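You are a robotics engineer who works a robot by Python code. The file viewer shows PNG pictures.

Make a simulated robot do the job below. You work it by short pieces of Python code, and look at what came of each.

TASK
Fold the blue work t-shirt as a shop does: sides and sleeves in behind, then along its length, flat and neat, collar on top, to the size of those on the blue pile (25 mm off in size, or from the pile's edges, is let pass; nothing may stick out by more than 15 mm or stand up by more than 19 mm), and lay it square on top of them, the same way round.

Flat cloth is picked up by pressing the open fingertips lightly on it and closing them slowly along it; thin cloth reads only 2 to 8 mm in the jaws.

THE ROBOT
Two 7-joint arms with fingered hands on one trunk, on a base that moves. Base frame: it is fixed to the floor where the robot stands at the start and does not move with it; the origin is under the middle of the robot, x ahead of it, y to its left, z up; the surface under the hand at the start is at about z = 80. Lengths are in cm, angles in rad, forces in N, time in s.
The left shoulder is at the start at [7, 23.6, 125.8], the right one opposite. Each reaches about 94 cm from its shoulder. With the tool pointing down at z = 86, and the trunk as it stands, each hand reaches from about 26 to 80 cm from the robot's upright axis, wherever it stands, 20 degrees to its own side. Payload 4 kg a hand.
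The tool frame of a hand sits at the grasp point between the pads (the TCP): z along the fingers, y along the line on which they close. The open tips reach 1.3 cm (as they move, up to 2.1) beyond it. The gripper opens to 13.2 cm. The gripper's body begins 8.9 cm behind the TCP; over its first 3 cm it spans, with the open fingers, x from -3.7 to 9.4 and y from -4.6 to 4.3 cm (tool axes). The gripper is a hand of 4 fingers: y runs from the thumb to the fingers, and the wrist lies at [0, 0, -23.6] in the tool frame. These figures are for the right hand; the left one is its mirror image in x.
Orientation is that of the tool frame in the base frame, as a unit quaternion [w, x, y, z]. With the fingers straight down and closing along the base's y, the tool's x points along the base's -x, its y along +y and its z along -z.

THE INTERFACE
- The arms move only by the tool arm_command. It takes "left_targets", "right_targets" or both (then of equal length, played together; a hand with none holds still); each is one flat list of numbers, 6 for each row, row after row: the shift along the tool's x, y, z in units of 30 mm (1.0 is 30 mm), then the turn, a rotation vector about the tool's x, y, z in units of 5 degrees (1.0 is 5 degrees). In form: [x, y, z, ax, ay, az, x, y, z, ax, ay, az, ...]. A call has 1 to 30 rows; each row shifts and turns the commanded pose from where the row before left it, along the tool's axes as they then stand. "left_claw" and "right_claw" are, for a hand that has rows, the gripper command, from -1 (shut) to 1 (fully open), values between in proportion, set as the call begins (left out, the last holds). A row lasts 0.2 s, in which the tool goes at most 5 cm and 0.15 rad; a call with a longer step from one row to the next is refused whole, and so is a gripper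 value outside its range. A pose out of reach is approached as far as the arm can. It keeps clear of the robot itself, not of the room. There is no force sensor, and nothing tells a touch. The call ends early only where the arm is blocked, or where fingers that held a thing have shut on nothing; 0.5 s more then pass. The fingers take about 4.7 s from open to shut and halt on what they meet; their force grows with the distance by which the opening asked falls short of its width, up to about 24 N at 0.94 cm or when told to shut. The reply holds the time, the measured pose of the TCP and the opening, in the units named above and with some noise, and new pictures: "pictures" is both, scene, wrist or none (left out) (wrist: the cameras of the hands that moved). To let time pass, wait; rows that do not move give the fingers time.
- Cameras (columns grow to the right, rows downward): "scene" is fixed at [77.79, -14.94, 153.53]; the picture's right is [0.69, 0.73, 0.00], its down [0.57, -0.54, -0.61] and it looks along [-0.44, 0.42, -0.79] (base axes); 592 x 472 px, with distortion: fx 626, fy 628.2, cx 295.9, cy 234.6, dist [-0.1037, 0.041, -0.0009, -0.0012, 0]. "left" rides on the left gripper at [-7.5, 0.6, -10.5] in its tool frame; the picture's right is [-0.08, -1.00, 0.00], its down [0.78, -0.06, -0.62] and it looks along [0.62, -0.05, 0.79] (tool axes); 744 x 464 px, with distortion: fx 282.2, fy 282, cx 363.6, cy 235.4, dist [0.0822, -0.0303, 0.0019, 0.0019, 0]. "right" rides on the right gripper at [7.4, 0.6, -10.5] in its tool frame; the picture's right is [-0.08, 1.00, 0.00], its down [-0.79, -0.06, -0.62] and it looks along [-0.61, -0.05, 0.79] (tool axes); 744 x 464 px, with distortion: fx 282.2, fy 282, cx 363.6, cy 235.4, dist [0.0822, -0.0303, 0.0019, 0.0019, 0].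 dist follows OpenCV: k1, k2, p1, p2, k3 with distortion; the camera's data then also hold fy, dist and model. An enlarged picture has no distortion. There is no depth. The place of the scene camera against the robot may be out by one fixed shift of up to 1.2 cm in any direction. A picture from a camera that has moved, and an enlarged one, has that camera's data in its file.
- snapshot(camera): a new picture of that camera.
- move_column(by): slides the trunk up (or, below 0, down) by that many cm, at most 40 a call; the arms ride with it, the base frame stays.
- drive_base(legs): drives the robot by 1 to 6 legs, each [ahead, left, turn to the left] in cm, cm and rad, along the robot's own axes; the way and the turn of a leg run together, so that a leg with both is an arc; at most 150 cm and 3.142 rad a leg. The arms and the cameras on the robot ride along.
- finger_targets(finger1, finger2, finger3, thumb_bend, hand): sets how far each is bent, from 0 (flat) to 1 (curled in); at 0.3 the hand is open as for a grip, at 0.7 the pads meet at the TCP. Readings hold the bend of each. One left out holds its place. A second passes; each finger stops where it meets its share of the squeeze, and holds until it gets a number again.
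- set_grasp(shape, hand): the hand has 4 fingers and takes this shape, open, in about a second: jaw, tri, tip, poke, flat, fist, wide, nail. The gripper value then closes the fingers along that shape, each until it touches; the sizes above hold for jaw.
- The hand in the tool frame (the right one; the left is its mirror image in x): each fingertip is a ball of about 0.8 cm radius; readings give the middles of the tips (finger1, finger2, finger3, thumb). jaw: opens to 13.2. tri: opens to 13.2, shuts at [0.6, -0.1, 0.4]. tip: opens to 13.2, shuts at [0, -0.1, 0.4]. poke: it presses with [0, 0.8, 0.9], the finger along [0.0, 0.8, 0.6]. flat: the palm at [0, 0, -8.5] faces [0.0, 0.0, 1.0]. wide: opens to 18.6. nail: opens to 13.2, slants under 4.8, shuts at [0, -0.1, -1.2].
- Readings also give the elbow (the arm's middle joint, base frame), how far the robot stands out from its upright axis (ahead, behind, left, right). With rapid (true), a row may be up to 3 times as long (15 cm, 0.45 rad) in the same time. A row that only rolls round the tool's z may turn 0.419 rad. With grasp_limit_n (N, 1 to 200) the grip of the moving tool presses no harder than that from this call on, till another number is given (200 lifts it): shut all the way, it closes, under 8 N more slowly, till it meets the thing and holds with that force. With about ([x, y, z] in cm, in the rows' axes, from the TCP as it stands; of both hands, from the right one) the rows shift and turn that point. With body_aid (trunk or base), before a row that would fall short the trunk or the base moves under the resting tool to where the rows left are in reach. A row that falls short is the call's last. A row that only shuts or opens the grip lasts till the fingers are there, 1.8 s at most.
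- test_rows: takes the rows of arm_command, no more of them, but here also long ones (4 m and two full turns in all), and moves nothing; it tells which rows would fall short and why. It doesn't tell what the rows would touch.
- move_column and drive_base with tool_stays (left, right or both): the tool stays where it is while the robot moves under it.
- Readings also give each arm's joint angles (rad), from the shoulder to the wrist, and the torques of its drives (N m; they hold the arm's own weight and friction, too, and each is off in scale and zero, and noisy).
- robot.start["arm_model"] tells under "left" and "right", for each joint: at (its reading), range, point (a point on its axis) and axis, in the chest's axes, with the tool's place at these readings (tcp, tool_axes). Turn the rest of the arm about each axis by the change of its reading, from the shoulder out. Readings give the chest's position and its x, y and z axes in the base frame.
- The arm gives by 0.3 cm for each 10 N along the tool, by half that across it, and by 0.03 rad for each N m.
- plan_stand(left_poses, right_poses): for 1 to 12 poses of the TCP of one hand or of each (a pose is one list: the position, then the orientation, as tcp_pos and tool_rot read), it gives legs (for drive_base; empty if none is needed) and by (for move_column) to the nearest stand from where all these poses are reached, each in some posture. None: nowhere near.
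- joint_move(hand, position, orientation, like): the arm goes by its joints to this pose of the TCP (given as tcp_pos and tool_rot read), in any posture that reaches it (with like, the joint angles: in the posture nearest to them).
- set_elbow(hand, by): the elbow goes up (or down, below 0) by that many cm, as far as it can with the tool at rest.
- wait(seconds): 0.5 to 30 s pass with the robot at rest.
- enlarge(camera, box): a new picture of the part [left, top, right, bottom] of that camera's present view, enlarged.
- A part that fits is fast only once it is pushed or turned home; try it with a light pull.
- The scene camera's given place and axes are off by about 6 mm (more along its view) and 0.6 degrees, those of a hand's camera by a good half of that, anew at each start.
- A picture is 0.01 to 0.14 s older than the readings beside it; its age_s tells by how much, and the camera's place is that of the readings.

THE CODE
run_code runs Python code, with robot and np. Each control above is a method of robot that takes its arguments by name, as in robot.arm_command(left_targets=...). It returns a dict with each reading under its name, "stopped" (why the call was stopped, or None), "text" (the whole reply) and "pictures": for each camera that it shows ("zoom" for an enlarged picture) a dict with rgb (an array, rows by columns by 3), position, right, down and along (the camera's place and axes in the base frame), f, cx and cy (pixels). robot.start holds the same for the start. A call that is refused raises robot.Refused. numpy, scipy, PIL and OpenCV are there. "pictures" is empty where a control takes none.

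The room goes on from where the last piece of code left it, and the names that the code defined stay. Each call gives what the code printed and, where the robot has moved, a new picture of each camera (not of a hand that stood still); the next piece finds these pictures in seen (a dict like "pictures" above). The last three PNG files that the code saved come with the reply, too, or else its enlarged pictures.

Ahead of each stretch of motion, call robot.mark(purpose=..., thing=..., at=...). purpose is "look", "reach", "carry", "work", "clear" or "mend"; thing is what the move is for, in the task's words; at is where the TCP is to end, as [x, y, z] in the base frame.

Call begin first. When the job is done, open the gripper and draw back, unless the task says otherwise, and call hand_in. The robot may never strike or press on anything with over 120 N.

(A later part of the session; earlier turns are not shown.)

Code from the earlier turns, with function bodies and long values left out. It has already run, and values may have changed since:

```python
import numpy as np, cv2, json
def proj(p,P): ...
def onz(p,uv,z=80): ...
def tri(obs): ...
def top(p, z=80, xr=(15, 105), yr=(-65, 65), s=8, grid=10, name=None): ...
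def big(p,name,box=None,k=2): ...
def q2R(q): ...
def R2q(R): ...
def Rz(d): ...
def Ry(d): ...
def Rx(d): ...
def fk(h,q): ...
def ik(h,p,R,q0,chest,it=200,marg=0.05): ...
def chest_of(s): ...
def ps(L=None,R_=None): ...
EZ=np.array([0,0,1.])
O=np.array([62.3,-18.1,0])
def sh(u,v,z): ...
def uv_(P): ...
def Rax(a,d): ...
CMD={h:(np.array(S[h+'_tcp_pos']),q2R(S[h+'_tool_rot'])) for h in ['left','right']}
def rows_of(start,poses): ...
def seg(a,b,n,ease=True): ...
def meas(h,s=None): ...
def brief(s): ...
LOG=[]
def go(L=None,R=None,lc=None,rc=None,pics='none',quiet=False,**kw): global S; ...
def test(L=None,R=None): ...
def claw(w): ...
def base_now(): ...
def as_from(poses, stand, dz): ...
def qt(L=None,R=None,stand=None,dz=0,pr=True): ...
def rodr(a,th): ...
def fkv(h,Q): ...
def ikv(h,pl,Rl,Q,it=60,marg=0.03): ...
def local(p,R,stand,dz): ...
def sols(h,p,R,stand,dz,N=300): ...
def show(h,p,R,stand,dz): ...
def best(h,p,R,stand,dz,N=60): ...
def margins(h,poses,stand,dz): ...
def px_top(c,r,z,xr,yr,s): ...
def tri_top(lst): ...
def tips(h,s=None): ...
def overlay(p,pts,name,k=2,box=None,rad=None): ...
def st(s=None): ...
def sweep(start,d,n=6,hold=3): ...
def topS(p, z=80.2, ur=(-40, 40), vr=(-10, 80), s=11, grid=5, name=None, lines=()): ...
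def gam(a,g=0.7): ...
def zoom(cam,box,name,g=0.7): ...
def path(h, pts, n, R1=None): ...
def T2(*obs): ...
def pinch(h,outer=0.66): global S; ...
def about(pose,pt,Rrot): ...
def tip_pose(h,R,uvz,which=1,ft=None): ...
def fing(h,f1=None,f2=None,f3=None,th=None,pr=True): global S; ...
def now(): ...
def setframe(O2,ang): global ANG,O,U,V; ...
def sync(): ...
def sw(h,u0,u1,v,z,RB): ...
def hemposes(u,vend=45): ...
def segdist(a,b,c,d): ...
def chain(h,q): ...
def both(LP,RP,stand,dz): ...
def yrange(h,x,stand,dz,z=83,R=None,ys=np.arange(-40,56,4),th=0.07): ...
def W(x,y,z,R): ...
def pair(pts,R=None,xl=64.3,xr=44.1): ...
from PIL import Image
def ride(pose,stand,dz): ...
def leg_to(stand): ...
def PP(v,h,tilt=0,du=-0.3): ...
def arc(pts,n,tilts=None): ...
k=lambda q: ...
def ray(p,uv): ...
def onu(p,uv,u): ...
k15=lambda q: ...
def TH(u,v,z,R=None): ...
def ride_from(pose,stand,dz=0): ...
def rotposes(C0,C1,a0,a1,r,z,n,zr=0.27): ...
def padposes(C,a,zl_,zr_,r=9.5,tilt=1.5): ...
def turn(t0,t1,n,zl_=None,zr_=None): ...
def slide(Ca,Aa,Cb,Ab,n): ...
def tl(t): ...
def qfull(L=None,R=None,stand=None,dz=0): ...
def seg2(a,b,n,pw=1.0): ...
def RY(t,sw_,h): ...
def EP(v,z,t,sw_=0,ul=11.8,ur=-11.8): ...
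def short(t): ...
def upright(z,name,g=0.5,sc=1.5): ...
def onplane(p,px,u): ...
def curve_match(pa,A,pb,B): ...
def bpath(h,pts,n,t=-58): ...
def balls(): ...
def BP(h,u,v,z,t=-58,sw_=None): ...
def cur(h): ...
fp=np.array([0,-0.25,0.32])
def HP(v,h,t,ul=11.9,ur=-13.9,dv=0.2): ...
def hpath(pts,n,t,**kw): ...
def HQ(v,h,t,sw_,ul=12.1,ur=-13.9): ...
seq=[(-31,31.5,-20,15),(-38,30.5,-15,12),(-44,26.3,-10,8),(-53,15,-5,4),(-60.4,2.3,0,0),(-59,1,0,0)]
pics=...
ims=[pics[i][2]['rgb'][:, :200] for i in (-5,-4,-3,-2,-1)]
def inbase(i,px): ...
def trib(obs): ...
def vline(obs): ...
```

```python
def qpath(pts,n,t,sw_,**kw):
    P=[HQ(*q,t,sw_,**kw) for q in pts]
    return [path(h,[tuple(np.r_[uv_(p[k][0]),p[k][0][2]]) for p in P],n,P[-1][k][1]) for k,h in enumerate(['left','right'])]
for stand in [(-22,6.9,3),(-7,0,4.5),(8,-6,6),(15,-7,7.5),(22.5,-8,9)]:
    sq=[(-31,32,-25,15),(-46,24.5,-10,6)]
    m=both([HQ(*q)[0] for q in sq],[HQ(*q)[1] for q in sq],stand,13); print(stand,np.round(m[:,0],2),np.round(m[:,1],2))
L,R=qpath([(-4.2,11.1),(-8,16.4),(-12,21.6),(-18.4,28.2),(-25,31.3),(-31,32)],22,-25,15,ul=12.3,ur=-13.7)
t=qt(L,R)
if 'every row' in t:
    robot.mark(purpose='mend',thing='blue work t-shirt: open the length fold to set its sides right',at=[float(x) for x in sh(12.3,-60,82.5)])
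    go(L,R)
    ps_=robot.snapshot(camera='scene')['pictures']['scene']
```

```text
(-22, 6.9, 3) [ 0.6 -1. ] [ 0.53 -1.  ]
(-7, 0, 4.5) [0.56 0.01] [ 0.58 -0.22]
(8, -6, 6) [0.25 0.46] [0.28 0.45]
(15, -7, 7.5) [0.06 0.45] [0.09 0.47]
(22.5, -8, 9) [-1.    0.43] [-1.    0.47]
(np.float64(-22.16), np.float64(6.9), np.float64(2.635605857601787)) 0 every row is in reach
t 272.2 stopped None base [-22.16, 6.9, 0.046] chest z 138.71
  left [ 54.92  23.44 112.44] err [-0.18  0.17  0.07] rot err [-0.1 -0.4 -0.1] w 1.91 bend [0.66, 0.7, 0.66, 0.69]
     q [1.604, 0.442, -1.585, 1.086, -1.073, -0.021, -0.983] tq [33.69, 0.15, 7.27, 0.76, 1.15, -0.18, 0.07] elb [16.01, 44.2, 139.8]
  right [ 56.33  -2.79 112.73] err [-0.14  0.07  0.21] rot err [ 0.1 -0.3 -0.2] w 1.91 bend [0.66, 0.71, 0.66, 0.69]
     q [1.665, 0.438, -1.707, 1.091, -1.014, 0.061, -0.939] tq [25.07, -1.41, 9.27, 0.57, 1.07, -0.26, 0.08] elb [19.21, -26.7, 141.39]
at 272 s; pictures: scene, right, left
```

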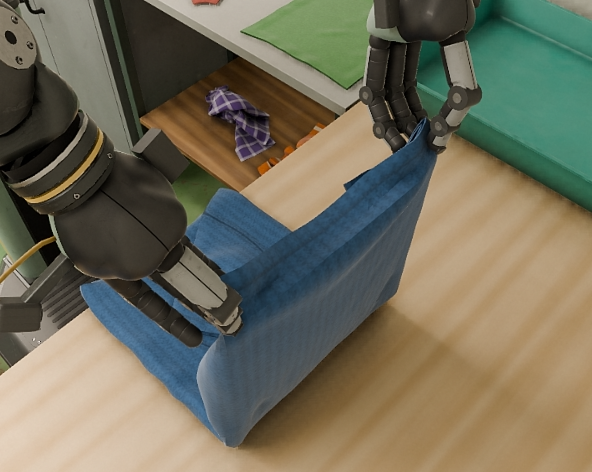

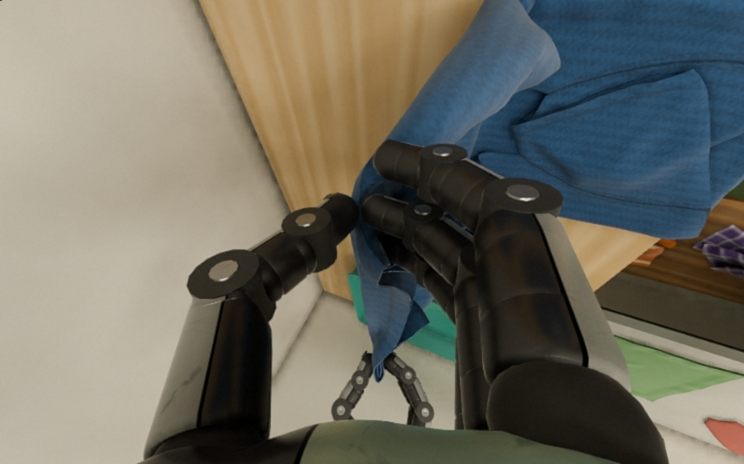

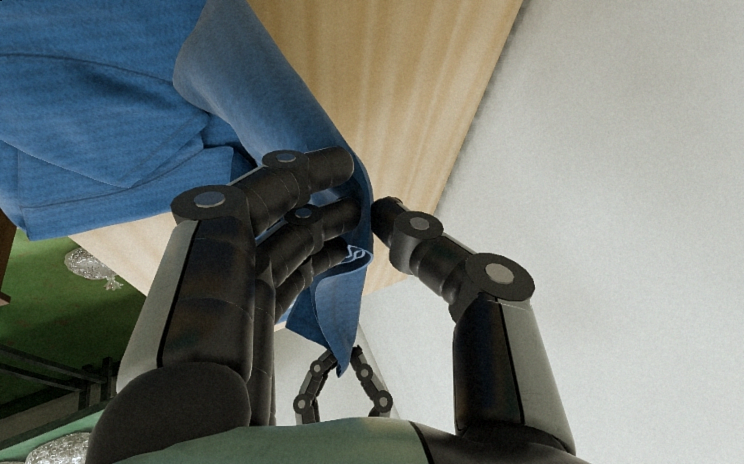

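```python
S=robot.drive_base(legs=[leg_to((8,-6,6))],tool_stays='both'); LOG.append(S); brief(S); sync()
L,R=qpath([(-37,31.5),(-42.5,28.6),(-47,24.0)],14,-10,6,ul=12.3,ur=-13.7)
t=qt(L,R)
if 'every row' in t and not S['stopped']:
    go(L,R)
    ps_=robot.snapshot(camera='scene')['pictures']['scene']
```

```text
t 279.8 stopped None base [8.19, -5.6, 0.104] chest z 138.77
  left [ 55.01  23.34 112.45] err [-0.09  0.07  0.08] rot err [-0.2 -0.1 -0.1] w 1.91 bend [0.66, 0.7, 0.66, 0.69]
     q [1.541, 1.274, -1.48, 2.281, -1.15, -0.155, -0.705] tq [16.72, -0.85, 6.57, 0.23, 1.03, -0.12, 0.03] elb [22.51, 51.6, 138.7]
  right [ 56.32  -2.82 112.72] err [-0.15  0.04  0.2 ] rot err [ 0.2 -0.1 -0. ] w 1.91 bend [0.66, 0.71, 0.66, 0.69]
     q [1.684, 0.492, -1.609, 2.232, -1.339, -0.389, 0.131] tq [17.84, -2.03, 9.19, 0.52, 0.29, -0.48, 0.05] elb [50.68, -39.11, 142.29]
(np.float64(8.19), np.float64(-5.6), np.float64(5.958761069360562)) 0 every row is in reach
t 283.8 stopped None base [8.18, -5.59, 0.104] chest z 138.7
  left [ 71.14  24.02 104.5 ] err [ 0.   -0.04  0.03] rot err [ 0.2 -0.2  0. ] w 1.87 bend [0.66, 0.7, 0.66, 0.69]
     q [1.531, 0.66, -1.602, 1.346, -1.302, -0.044, -0.953] tq [31.09, 0.12, 7.4, 1.04, 0.25, -0.06, 0.05] elb [40.0, 39.79, 137.4]
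  right [ 72.53  -1.94 104.61] err [ 0.03  0.03 -0.01] rot err [-0.1 -0.1  0. ] w 1.87 bend [0.66, 0.71, 0.66, 0.69]
     q [1.665, 0.208, -1.84, 1.285, -1.185, 0.04, -0.433] tq [23.37, -0.94, 8.62, 0.39, 0.33, -0.31, 0.09] elb [52.3, -29.3, 141.09]
at 284 s; pictures: scene, right, left
```

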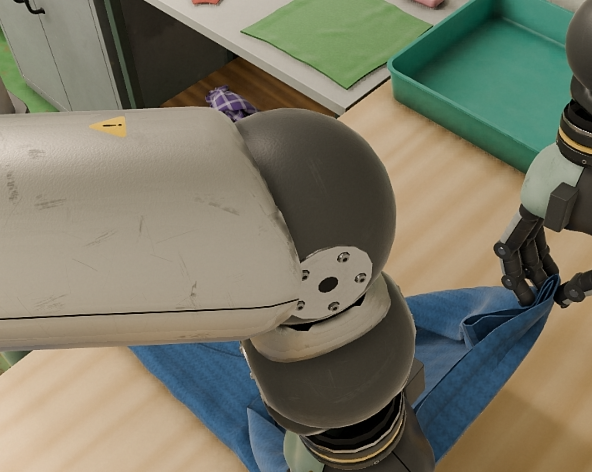

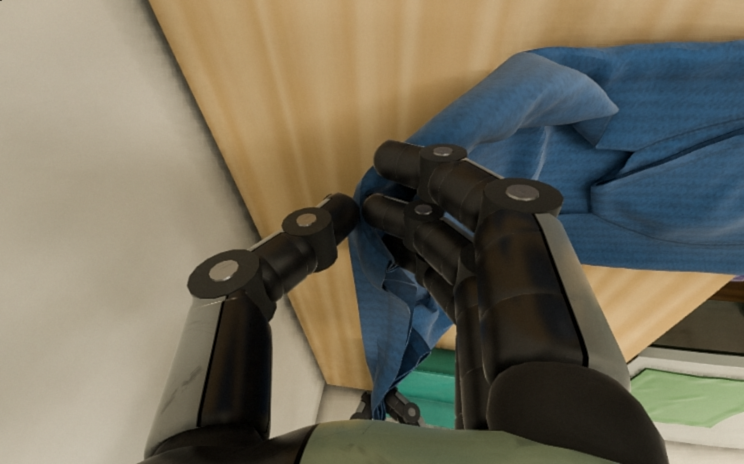

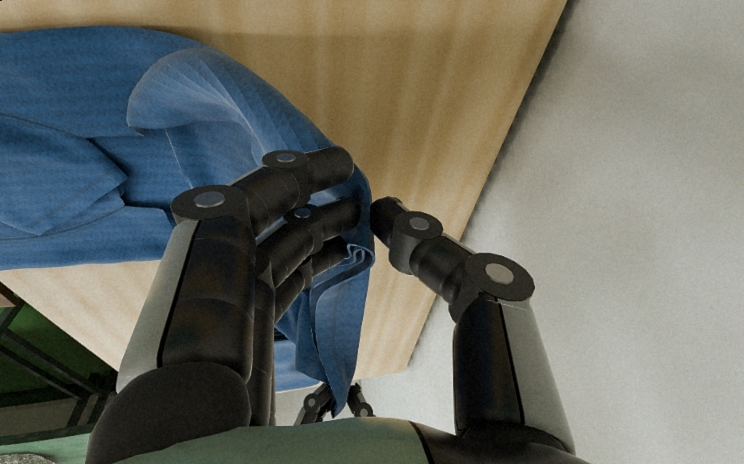

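```python
S=robot.drive_base(legs=[leg_to((22.5,-8,9))],tool_stays='both'); LOG.append(S); brief(S); sync()
L,R=qpath([(-50.8,19.5),(-54.2,14.5),(-57.2,9.5),(-59.3,5.5)],16,0,0,ul=12.3,ur=-13.8)
t=qt(L,R)
if 'every row' in t and not S['stopped']:
    go(L,R)
    ps_=robot.snapshot(camera='scene')['pictures']['scene']
    topS(ps_,z=80.6,ur=(-22,22),vr=(-68,10),s=15,name='cur_top.png')
```

```text
t 287.8 stopped None base [22.44, -8.16, 0.159] chest z 138.74
  left [ 70.9   24.15 104.55] err [-0.24  0.09  0.08] rot err [-0.1 -0.1  0. ] w 1.87 bend [0.66, 0.7, 0.66, 0.69]
     q [1.515, 0.953, -1.599, 1.913, -1.314, -0.12, -0.742] tq [23.06, -0.53, 7.14, 0.39, 0.46, -0.13, 0.06] elb [43.9, 45.71, 137.4]
  right [ 72.33  -1.84 104.63] err [-0.17  0.13  0.01] rot err [ 0.1 -0.1  0.1] w 1.87 bend [0.66, 0.71, 0.66, 0.69]
     q [1.665, 0.321, -1.785, 1.857, -1.271, -0.15, 0.047] tq [19.38, -1.32, 9.15, 0.72, 0.25, -0.17, 0.0] elb [67.7, -33.19, 141.32]
(np.float64(22.44), np.float64(-8.16), np.float64(9.11002894258009)) 0 every row is in reach
t 292.4 stopped None base [22.44, -8.16, 0.159] chest z 138.7
  left [83.55 24.68 86.02] err [0.07 0.01 0.  ] rot err [ 0.4 -0.2 -0. ] w 1.87 bend [0.66, 0.7, 0.66, 0.69]
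     q [1.314, 0.269, -1.883, 0.689, -1.131, 0.115, -1.187] tq [33.31, -0.17, 3.81, -1.52, -0.11, 0.0, -0.01] elb [57.2, 27.4, 129.08]
  right [84.83 -1.41 86.14] err [-0.01 -0.02 -0.03] rot err [ 0.1 -0.2  0.3] w 1.87 bend [0.66, 0.7, 0.66, 0.69]
     q [1.34, -0.115, -2.07, 0.63, -1.089, 0.218, -0.613] tq [23.65, -3.04, 4.77, -0.65, -0.03, -0.11, 0.02] elb [64.49, -18.81, 129.51]
at 293 s; pictures: scene, right, left, cur_top.png
```

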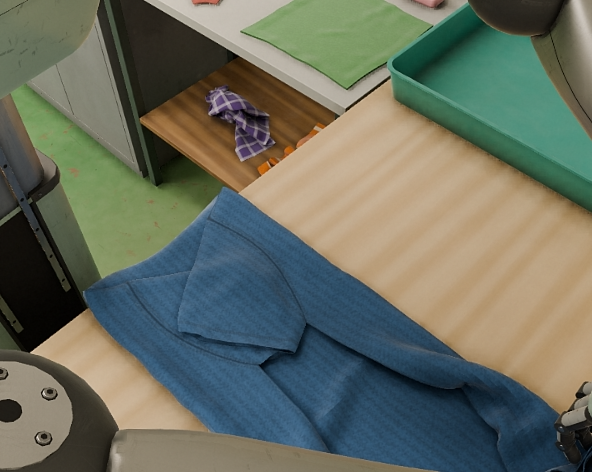

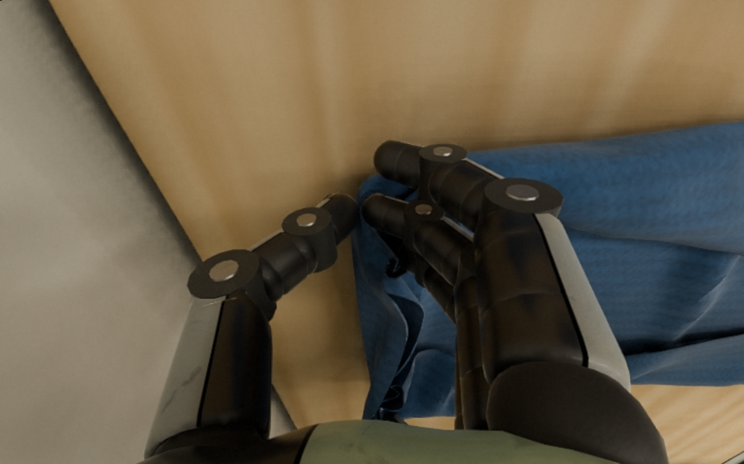

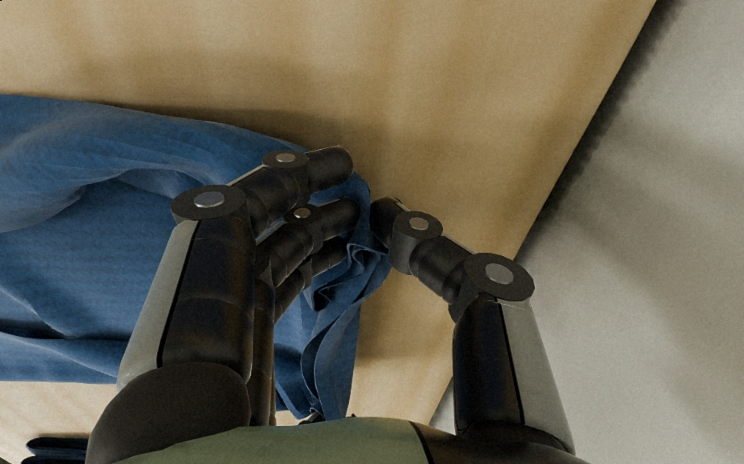

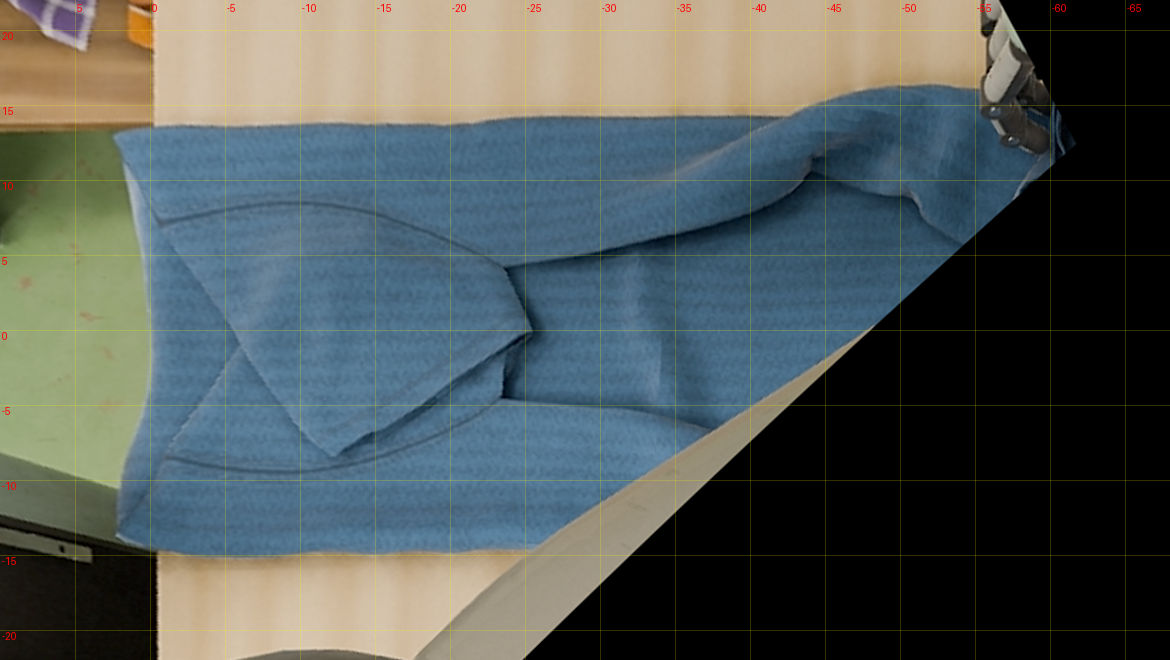

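```python
zl=zoom('left',[0,80,400,440],'zl.png',0.55); zr=zoom('right',[340,100,744,440],'zr.png',0.55); zs=zoom('scene',[280,290,592,472],'zs.png',0.6)
```

```text
at 293 s; pictures: zl.png, zr.png, zs.png
```

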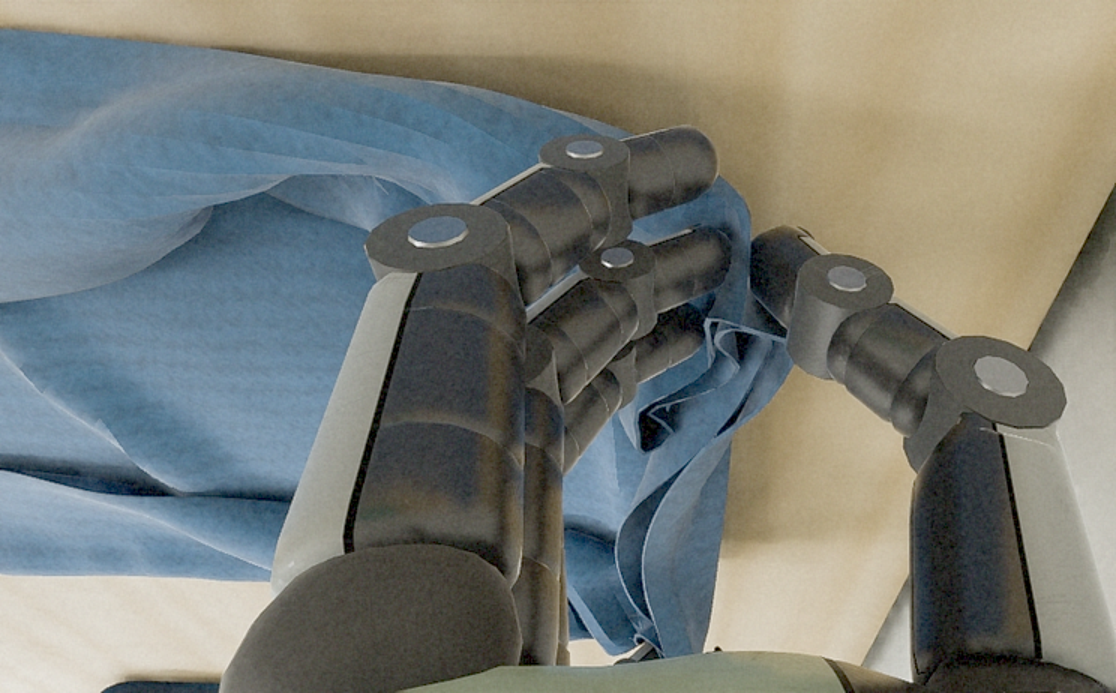

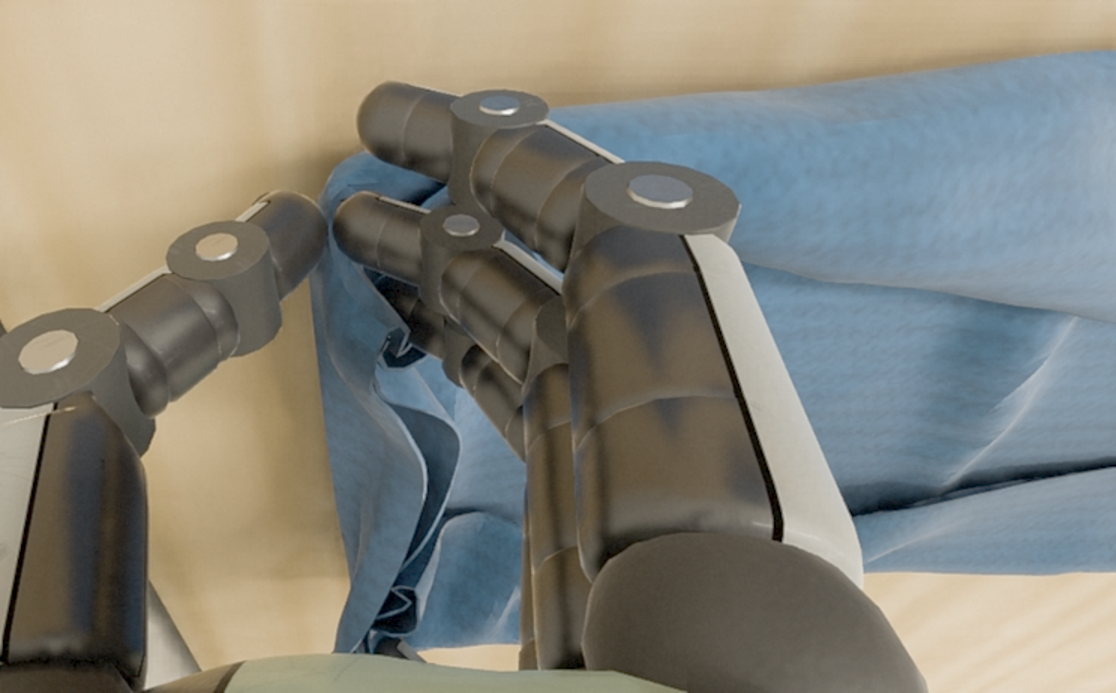

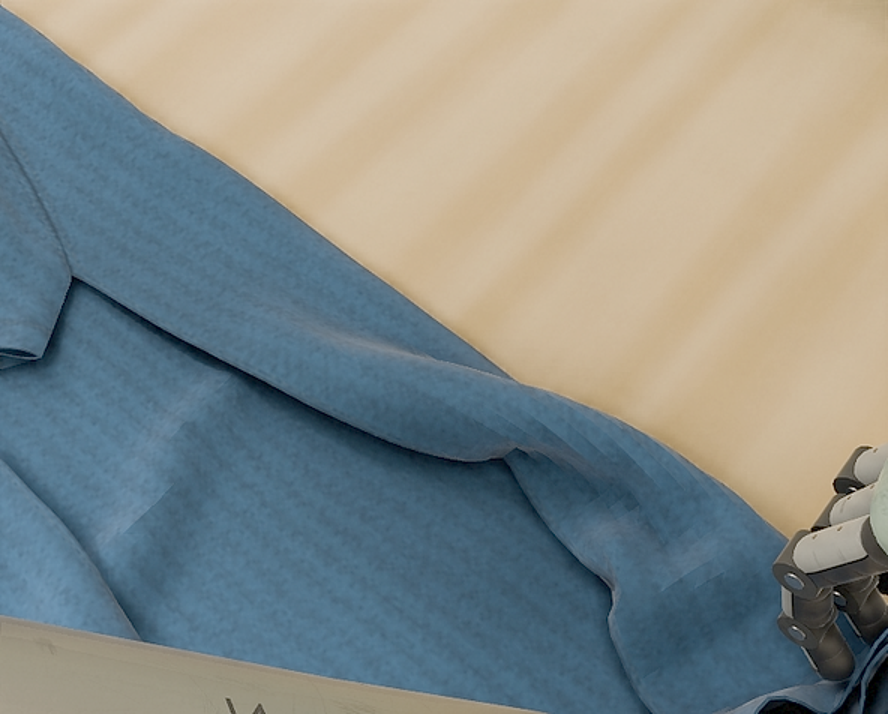

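```python
L,R=qpath([(-60.6,3.8),(-61.2,2.6)],6,-6,0,ul=12.3,ur=-13.8)
L2=[(L[-1][0]+sh(0,-0.3,0.2)-O,L[-1][1])]*5; R2=[(R[-1][0]+sh(0,-0.3,0.2)-O,R[-1][1])]*5
Lup=(sh(10,-58,94),RY(0,0,'left')); Rup=(sh(-11,-58,94),RY(0,0,'right'))
L3=path('left',[tuple(np.r_[uv_(L2[-1][0]),L2[-1][0][2]])],1)
t=qt(L+L2+seg(L2[-1],Lup,8),R+R2+seg(R2[-1],Rup,8))
if 'every row' in t:
    go(L,R,quiet=True)
    robot.mark(purpose='clear',thing='hem of the blue work t-shirt',at=[float(x) for x in Lup[0]])
    go(L2+seg(L2[-1],Lup,9),R2+seg(R2[-1],Rup,9),lc=claw(4),rc=claw(4))
    ps_=robot.snapshot(camera='scene')['pictures']['scene']
    pl=robot.snapshot(camera='left')['pictures']['left']; pr_=robot.snapshot(camera='right')['pictures']['right']
    topS(ps_,z=80.6,ur=(-22,22),vr=(-68,10),s=15,name='cur_top.png')
    a=topS(pl,z=80.6,ur=(-20,20),vr=(-70,-20),s=15); b=topS(pr_,z=80.6,ur=(-20,20),vr=(-70,-20),s=15)
    Image.fromarray(np.hstack([a,b])).save('hem.png')
```

```text
(np.float64(22.44), np.float64(-8.16), np.float64(9.11002894258009)) 0 every row is in reach
t 298.5 stopped None base [22.44, -8.16, 0.159] chest z 138.7
  left [82.59 22.24 94.01] err [ 0.04 -0.08  0.01] rot err [-0.1 -0.1  0.1] w 4.07 bend [0.58, 0.58, 0.58, 0.58]
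     q [1.438, 0.391, -1.782, 1.012, -1.278, 0.03, -1.033] tq [31.81, -0.77, 5.13, -0.23, -0.16, 0.07, -0.03] elb [56.5, 31.4, 133.69]
  right [83.55  1.33 93.93] err [-0.1  -0.02 -0.07] rot err [ 0.1 -0.1  0.1] w 3.91 bend [0.58, 0.58, 0.58, 0.58]
     q [1.477, -0.07, -1.948, 0.84, -1.223, 0.169, -0.511] tq [23.08, -2.71, 6.11, -0.36, 0.09, -0.01, 0.03] elb [65.91, -20.02, 134.38]
at 299 s; pictures: scene, right, left, cur_top.png, hem.png
```

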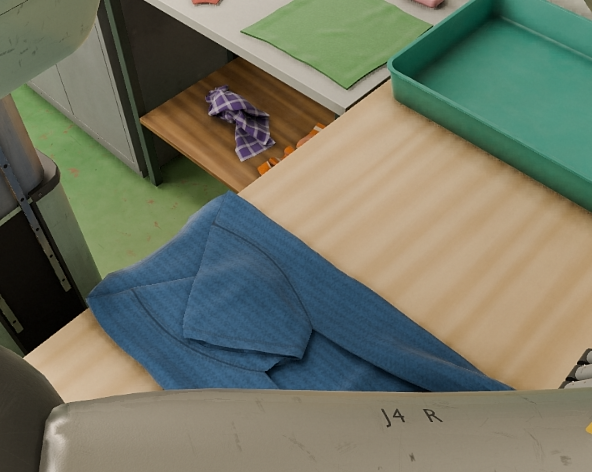

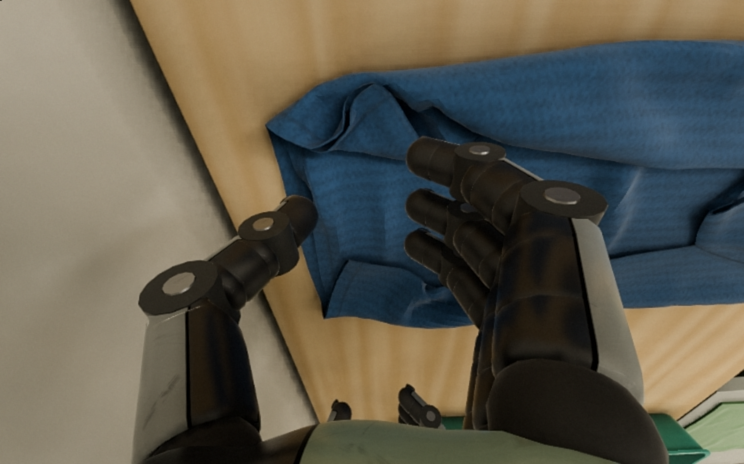

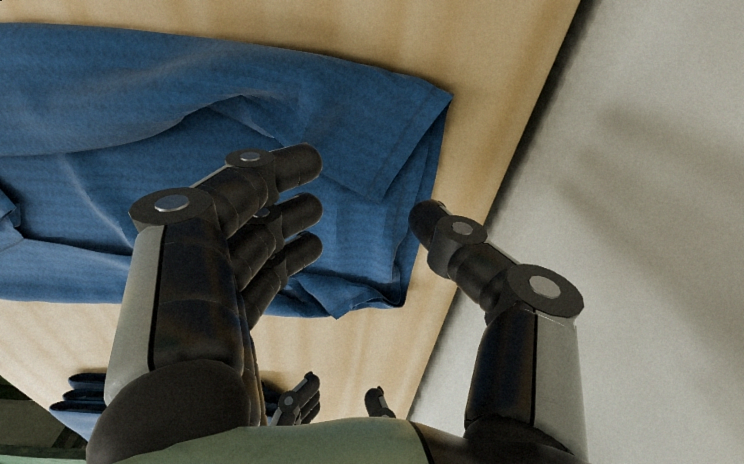

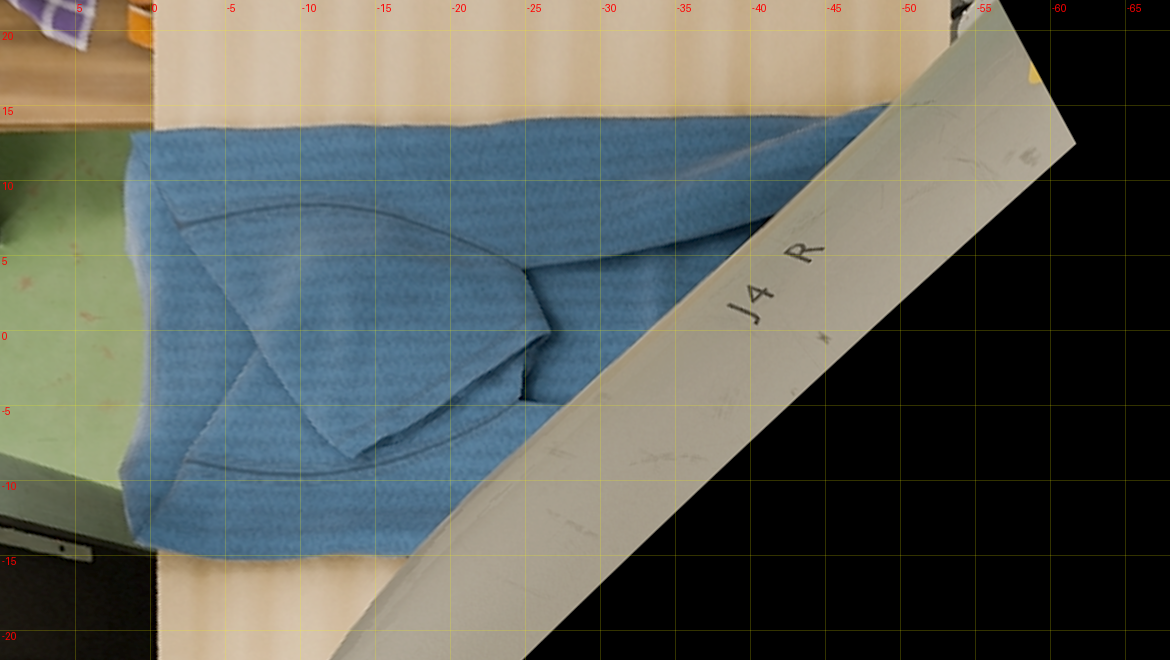

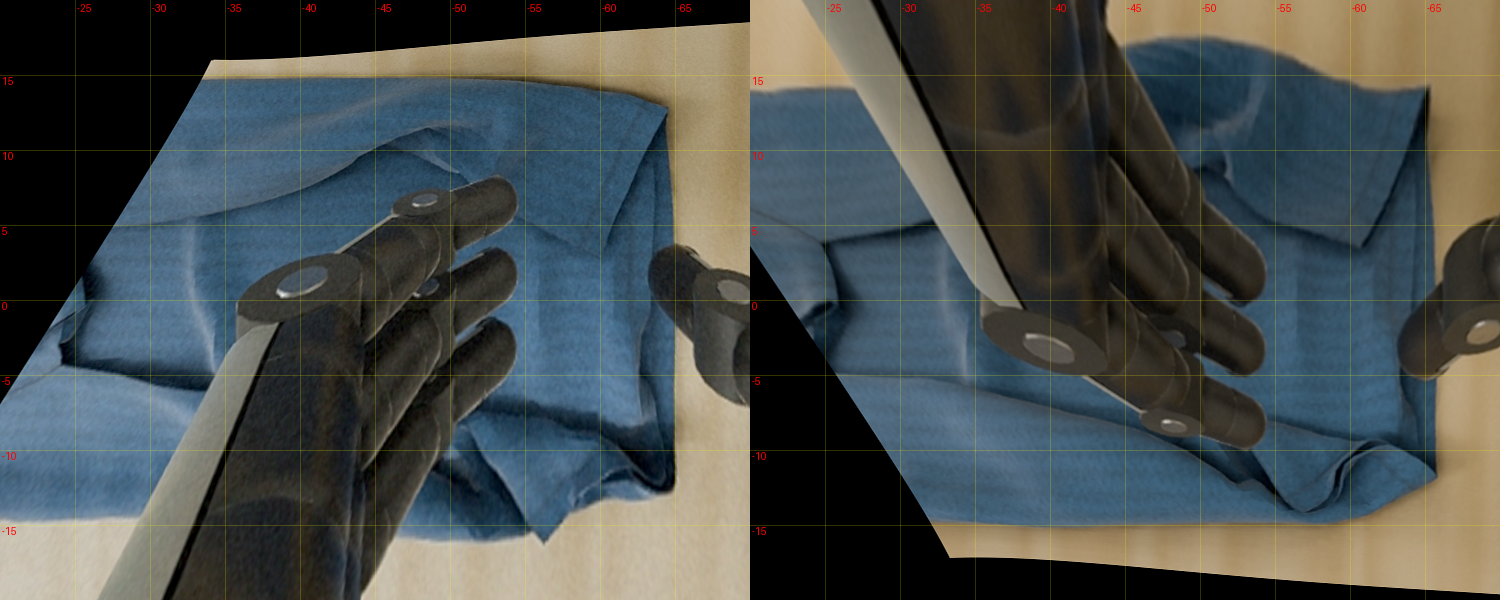

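```python
zl=zoom('left',[170,50,470,335],'zl.png',0.55); zr=zoom('right',[255,50,545,335],'zr.png',0.55); zr2=zoom('right',[255,55,465,195],'zr2.png',0.55)
```

```text
at 299 s; pictures: zl.png, zr.png, zr2.png
```

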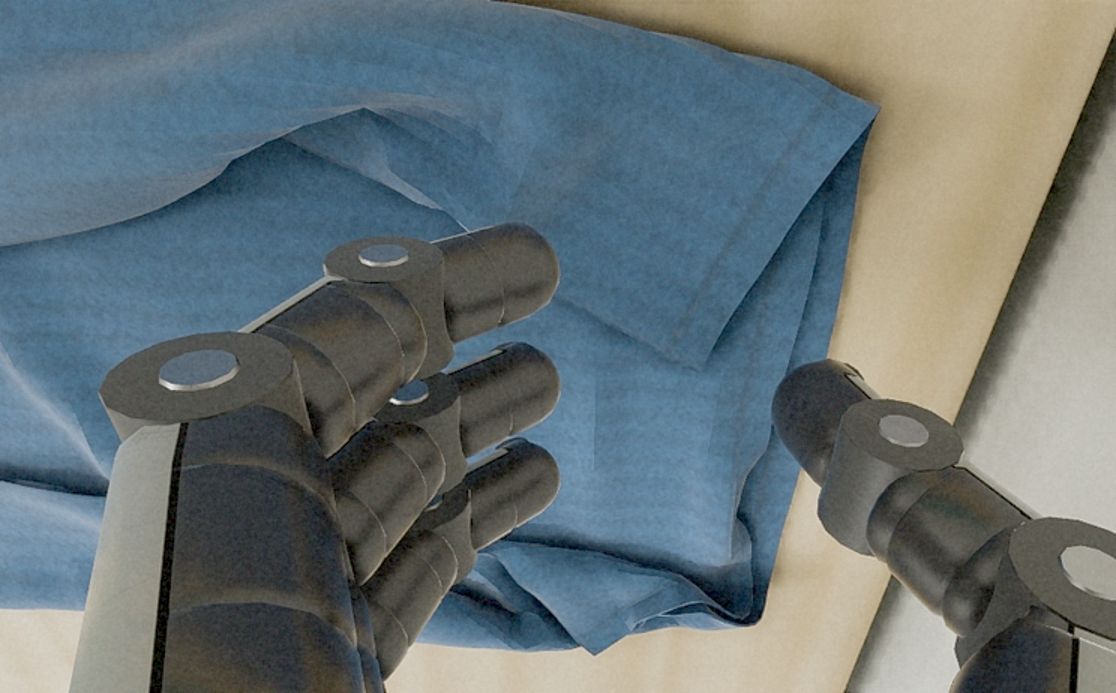

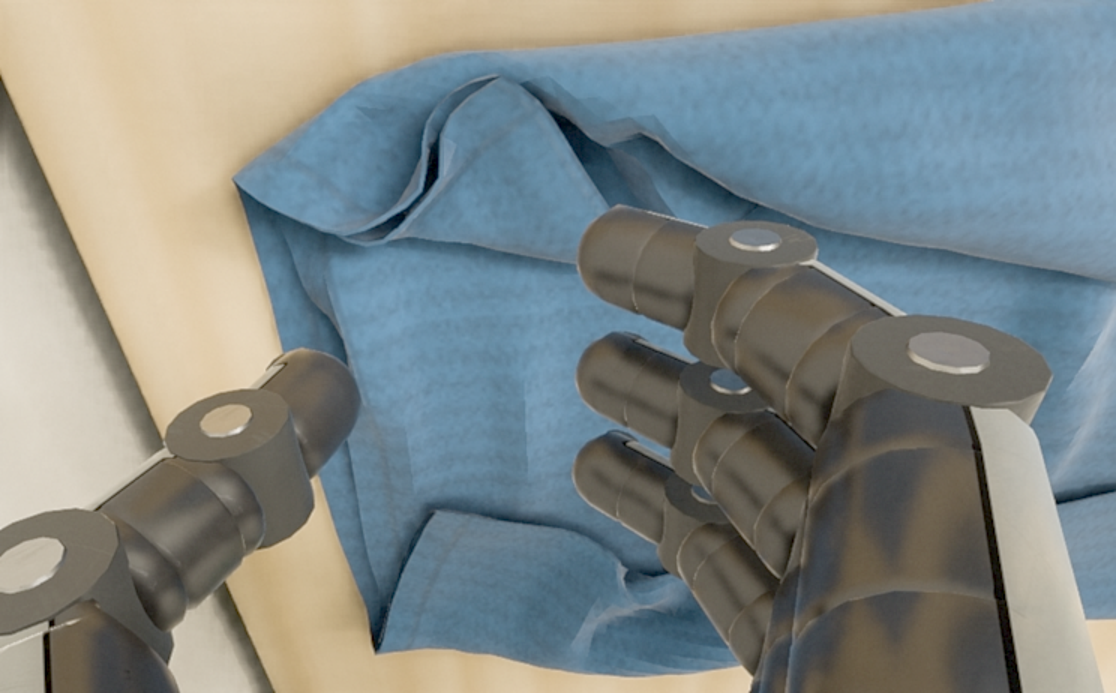

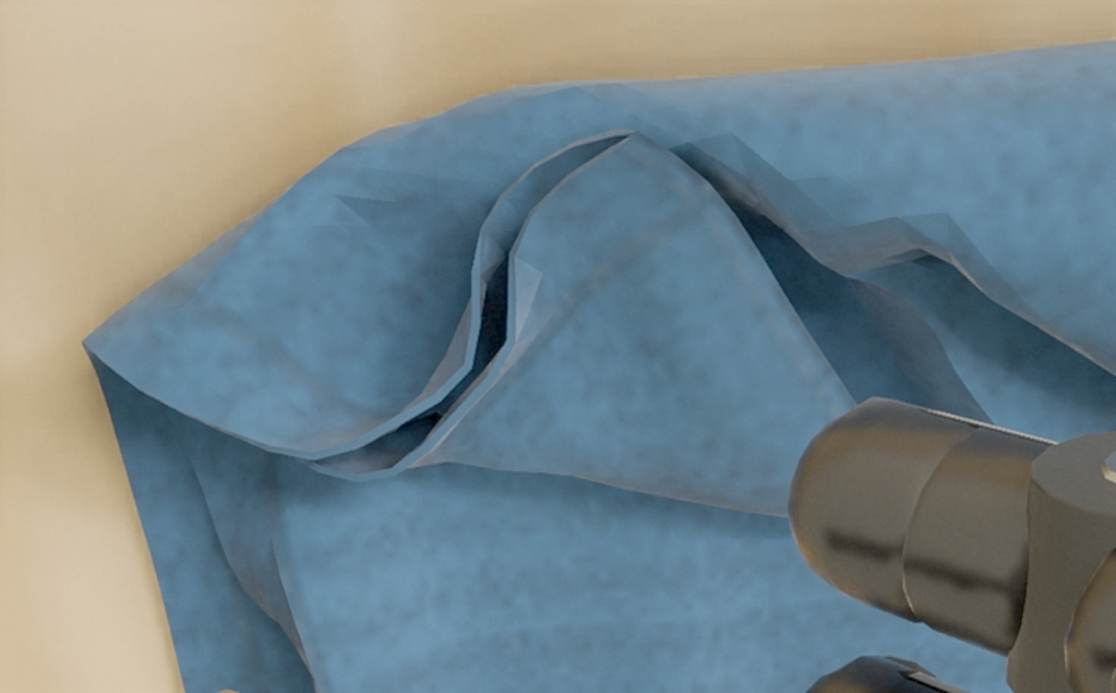

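```python
for nm,a,b in [('R tip',(597,656),(497,77)),('R hem corner',(762,622),(234,180)),('L hem corner',(879,107),(377,653)),('L flap corner',(706,363),(435,510)),('R root',(700,588),(405,240))]:
    X,e=T2((zl,a),(zr,b)); print(nm,np.round(X,2),e)
print('seam'); curve_match(zr,[(525,92),(550,115),(575,155),(600,200)],zl,[(597,656),(560,620),(520,585),(495,555),(478,548)])
print('hem'); curve_match(zr,[(470,98),(443,135),(440,175),(415,215)],zl,[(597,656),(625,630),(660,612),(700,598),(720,600)])
print('root'); curve_match(zr,[(430,238),(500,250),(570,262)],zl,[(480,543),(560,548),(620,560),(680,575),(720,605)])
```

```text
R tip [-14.41 -56.74  81.96] [0.23 0.23]
R hem corner [-11.95 -65.29  81.21] [0.27 0.27]
L hem corner [ 12.94 -64.6   81.47] [0.27 0.27]
L flap corner [  3.3  -60.49  80.9 ] [0.23 0.23]
R root [ -9.46 -60.92  81.13] [0.56 0.56]
seam
    (525, 92) [-13.96 -56.17  81.92] [0.01 0.01] 5
    (550, 115) [-13.24 -55.45  81.72] [0.02 0.02] 15
    (575, 155) [-12.04 -54.68  81.74] [0. 0.] 27
    (600, 200) [-10.67 -53.9   81.97] [0.01 0.01] 40
hem
    (470, 98) [-13.7  -57.81  80.87] [0.01 0.01] 27
    (443, 135) [-12.72 -58.72  80.92] [0.01 0.01] 43
    (440, 175) [-11.69 -58.91  81.55] [0. 0.] 47
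    (415, 215) [-10.57 -59.83  81.79] [0. 0.] 64
root
    (430, 238) [ -9.22 -59.54  80.39] [0.02 0.02] 80
    (500, 250) [ -8.59 -57.11  80.36] [0.02 0.02] 56
    (570, 262) [ -7.99 -54.64  80.45] [0. 0.] 32
at 299 s; pictures: none, as the robot has not moved
```

```python
print(now(),S['time_s'])
robot.mark(purpose='mend',thing='blue work t-shirt: turn the corner of the right flap back in',at=[float(x) for x in sh(-12.6,-55.5,83.5)])
fth7=np.array([0,-4.45,0.35])
Rs=RY(13,0,'right')
def TP(u,v,z,R=None,f=None):
    R=Rs if R is None else R; f=fth7 if f is None else f
    return (sh(u,v,z)-R@f,R)
tst=seg((CMD['right'][0]-8*EZ,CMD['right'][1]),TP(-12.9,-60.4,83.6),8)+[TP(-12.6,-60,81.9),TP(-9,-59.2,81.9),TP(-6,-59.3,81.9),TP(-3,-59.5,81.8)]
t=qt(None,tst,dz=-8)
if 'every row' in t and S['time_s']<299.5:
    S=robot.move_column(by=-8); LOG.append(S); sync()
    go(None,seg(CMD['right'],TP(-12.9,-60.4,83.8),8),rc=claw(7)); balls()
    zr=zoom('right',[150,80,450,330],'zr.png',0.55); zl=zoom('left',[250,200,550,440],'zl.png',0.55)
```

```text
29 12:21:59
None 298.5
(np.float64(22.44), np.float64(-8.16), np.float64(9.11002894258009)) -8 right hand would fall short: row 11, 12 (row 11: joint 3 at its end (1 is at the shoulder); short by 3.0 cm and 0.0 rad; the last pose is in reach with the trunk moved by
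at 299 s; pictures: scene
```

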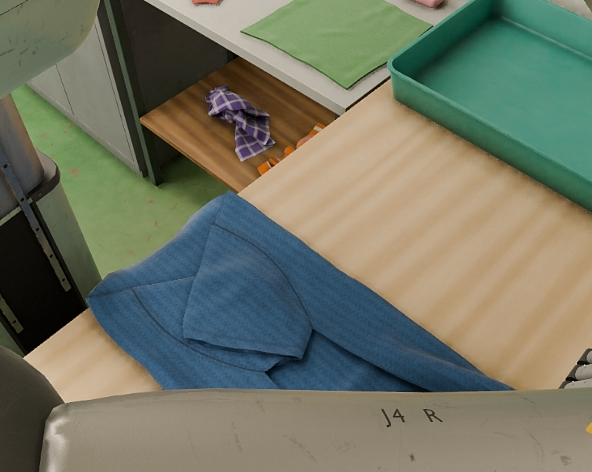

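```python
for dz in (-8,-12):
  for tt,sw_ in [(13,15),(13,25),(10,20)]:
    Rs=RY(tt,sw_,'right')
    tst=seg((CMD['right'][0]+dz*EZ,CMD['right'][1]),TP(-12.9,-60.4,83.6),8)+[TP(-12.6,-60,81.9),TP(-9,-59.2,81.9),TP(-6,-59.3,81.9),TP(-3,-59.5,81.8)]
    Rp_=RY(-25,sw_,'right')
    tst+=[(sh(-4.9,-62,88),Rp_),(sh(-4.9,-64.5,82.5),Rp_)]
    print(dz,tt,sw_,short(qt(None,tst,dz=dz,pr=False)))
```

```text
-8 13 15 OK
-8 13 25 OK
-8 10 20 OK
-12 13 15 OK
-12 13 25 OK
-12 10 20 OK
at 299 s; pictures: scene
```

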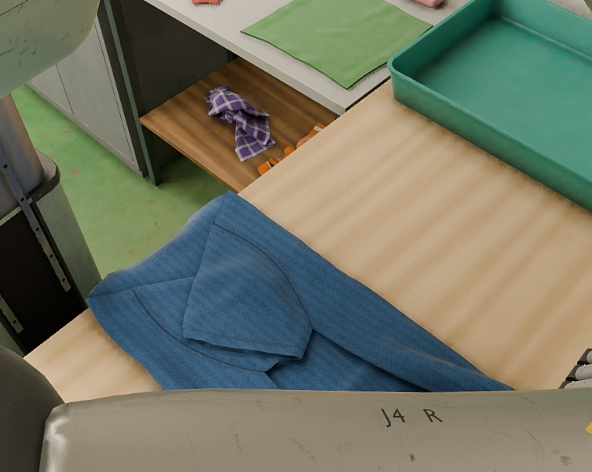

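```python
Rs=RY(14,15,'right')
S=robot.move_column(by=-8); LOG.append(S); sync()
R=seg(CMD['right'],TP(-13.0,-60.4,84.0),8)
t=qt(None,R)
if 'every row' in t:
    go(None,R,rc=claw(7)); balls()
    zr=zoom('right',[150,80,450,330],'zr.png',0.55); zl=zoom('left',[250,200,550,440],'zl.png',0.55)
```

```text
(np.float64(22.44), np.float64(-8.16), np.float64(9.11002894258009)) 0 every row is in reach
t 302.1 stopped None base [22.44, -8.16, 0.159] chest z 130.91
  left [82.61 22.24 85.96] err [ 0.07  0.   -0.12] rot err [0. 0. 0.] w 4.07 bend [0.58, 0.58, 0.58, 0.58]
     q [1.442, 0.386, -1.803, 1.009, -1.264, 0.042, -1.03] tq [32.7, -0.36, 5.34, 0.15, -0.19, 0.01, 0.03] elb [56.6, 31.3, 125.9]
  right [81.99 -0.88 85.39] err [ 0.07 -0.05 -0.01] rot err [-0.1  0.   0. ] w 6.98 bend [0.49, 0.49, 0.49, 0.49]
     q [1.417, 0.075, -1.89, 0.784, -1.175, 0.469, -0.665] tq [24.36, -2.26, 6.44, 0.56, 0.02, 0.32, 0.1] elb [66.8, -24.8, 124.7]
left [[12.23, -55.31, 85.46], [9.87, -55.17, 85.46], [7.56, -55.22, 85.47], [9.91, -61.02, 85.73]]
right [[-15.26, -51.87, 85.26], [-12.98, -51.97, 85.88], [-10.77, -52.11, 86.52], [-13.05, -60.49, 83.91]]
at 302 s; pictures: scene, right, left, zr.png, zl.png
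```

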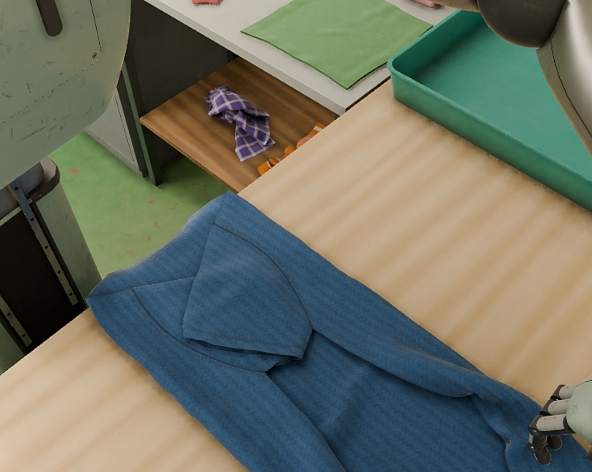

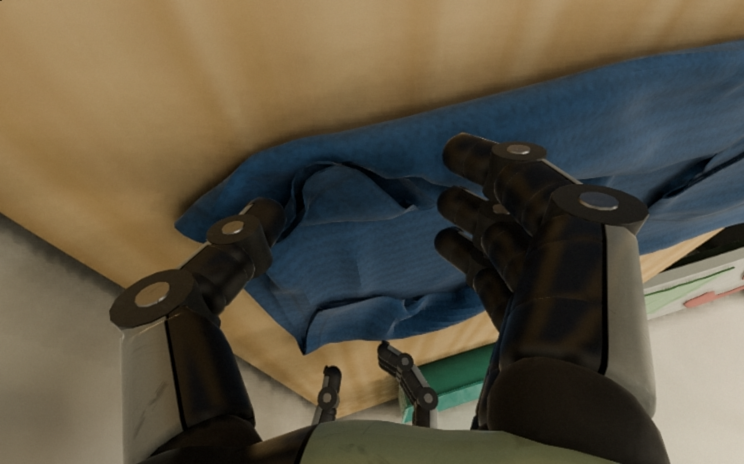

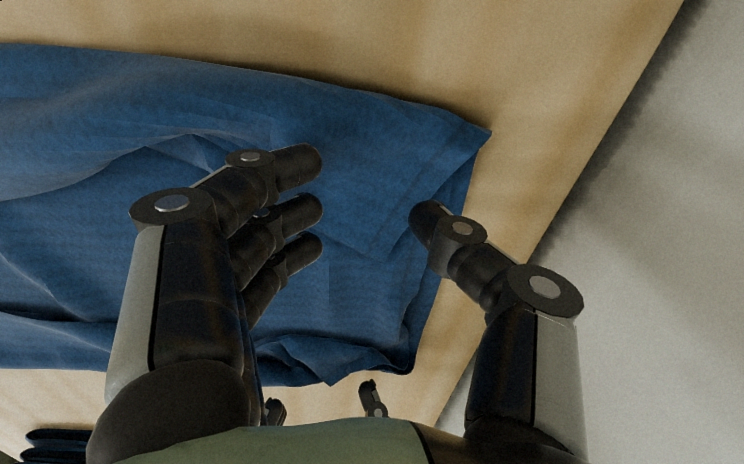

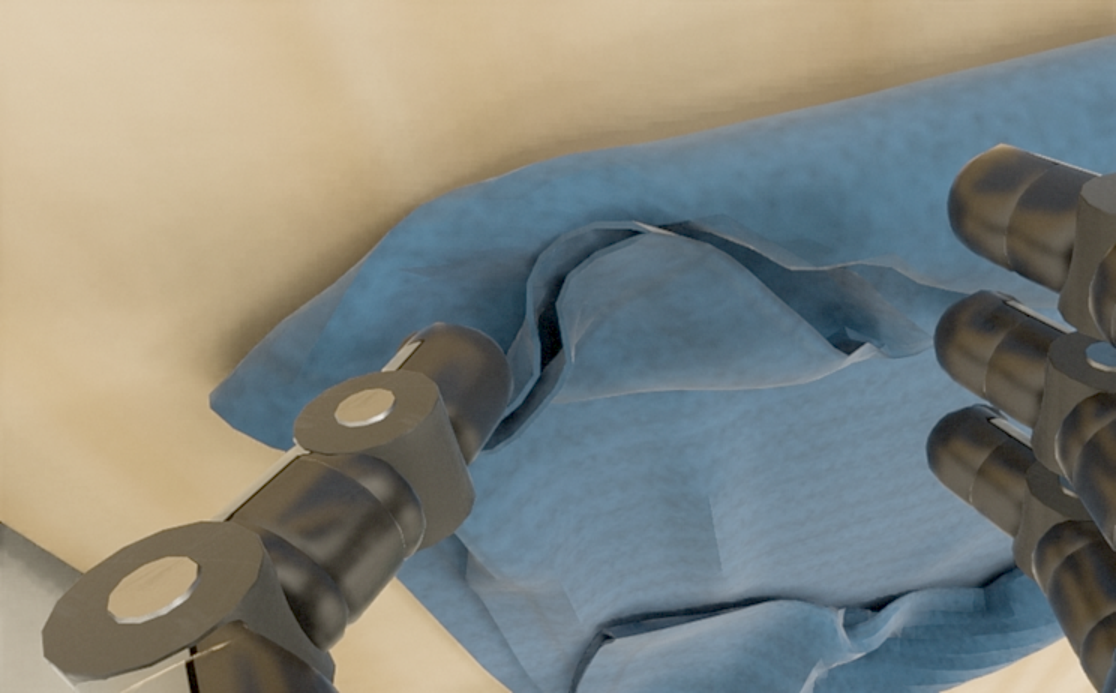

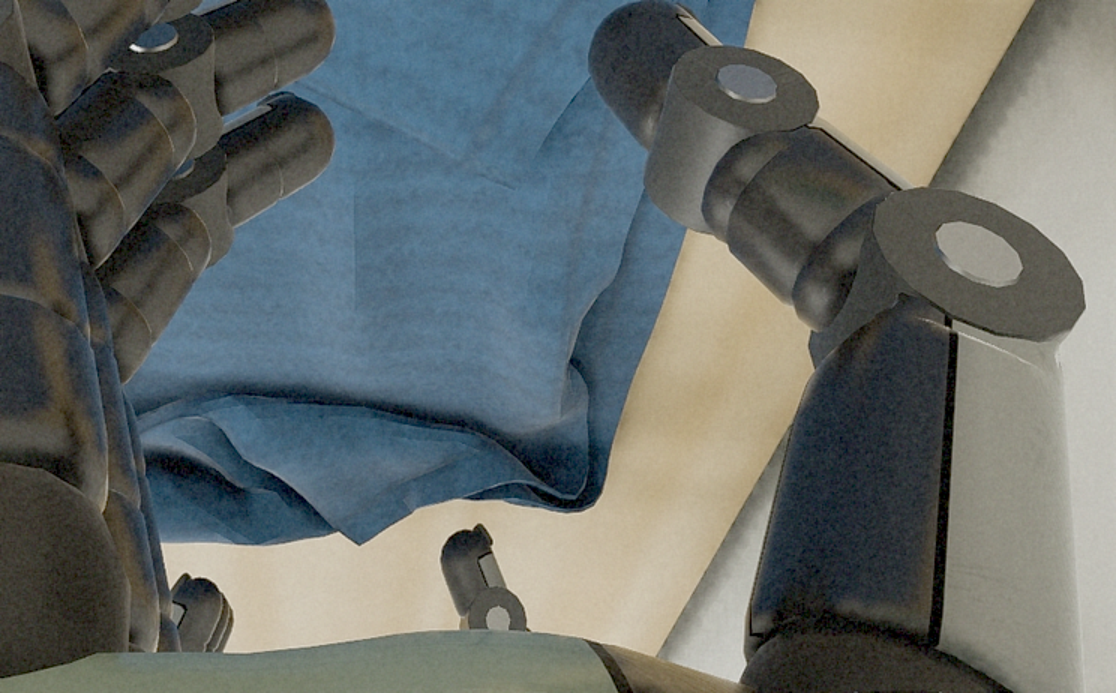

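```python
for nm,a,b in [('tip',(633,133),(650,229)),('hem up',(512,252),(558,292)),('hem up2',(508,345),(563,352)),('hem low',(484,228),(533,272)),('hem low2',(468,365),(537,372)),('corner',(85,343),(210,402)),
               ('tube kink',(340,150),(405,215)),('ridge',(945,215),(860,265)),('ridge2',(735,135),(718,216)),('cave',(850,275),(800,268))]:
    X,e=T2((zr2,a),(zr,b)); print(nm,np.round(X,2),e)
X,e=T2((zl,(360,545)),(zr,(650,229))); print('tip lr',np.round(X,2),e)
```

```text
tip [-14.57 -56.81  82.67] [0.06 0.06]
hem up [-12.96 -58.65  81.8 ] [0.06 0.06]
hem up2 [-11.72 -58.87  82.11] [0.02 0.02]
hem low [-13.22 -59.03  81.4 ] [0.08 0.08]
hem low2 [-11.52 -59.47  82.27] [0.04 0.04]
corner [-12.05 -65.48  81.48] [0.01 0.01]
tube kink [-14.18 -61.1   80.16] [0.17 0.17]
ridge [-13.3  -52.96  83.32] [0.26 0.26]
ridge2 [-14.4  -55.52  82.51] [0.04 0.04]
cave [-12.3  -53.83  81.99] [0.09 0.09]
tip lr [-14.2  -56.58  82.2 ] [0.13 0.13]
at 302 s; pictures: none, as the robot has not moved
```

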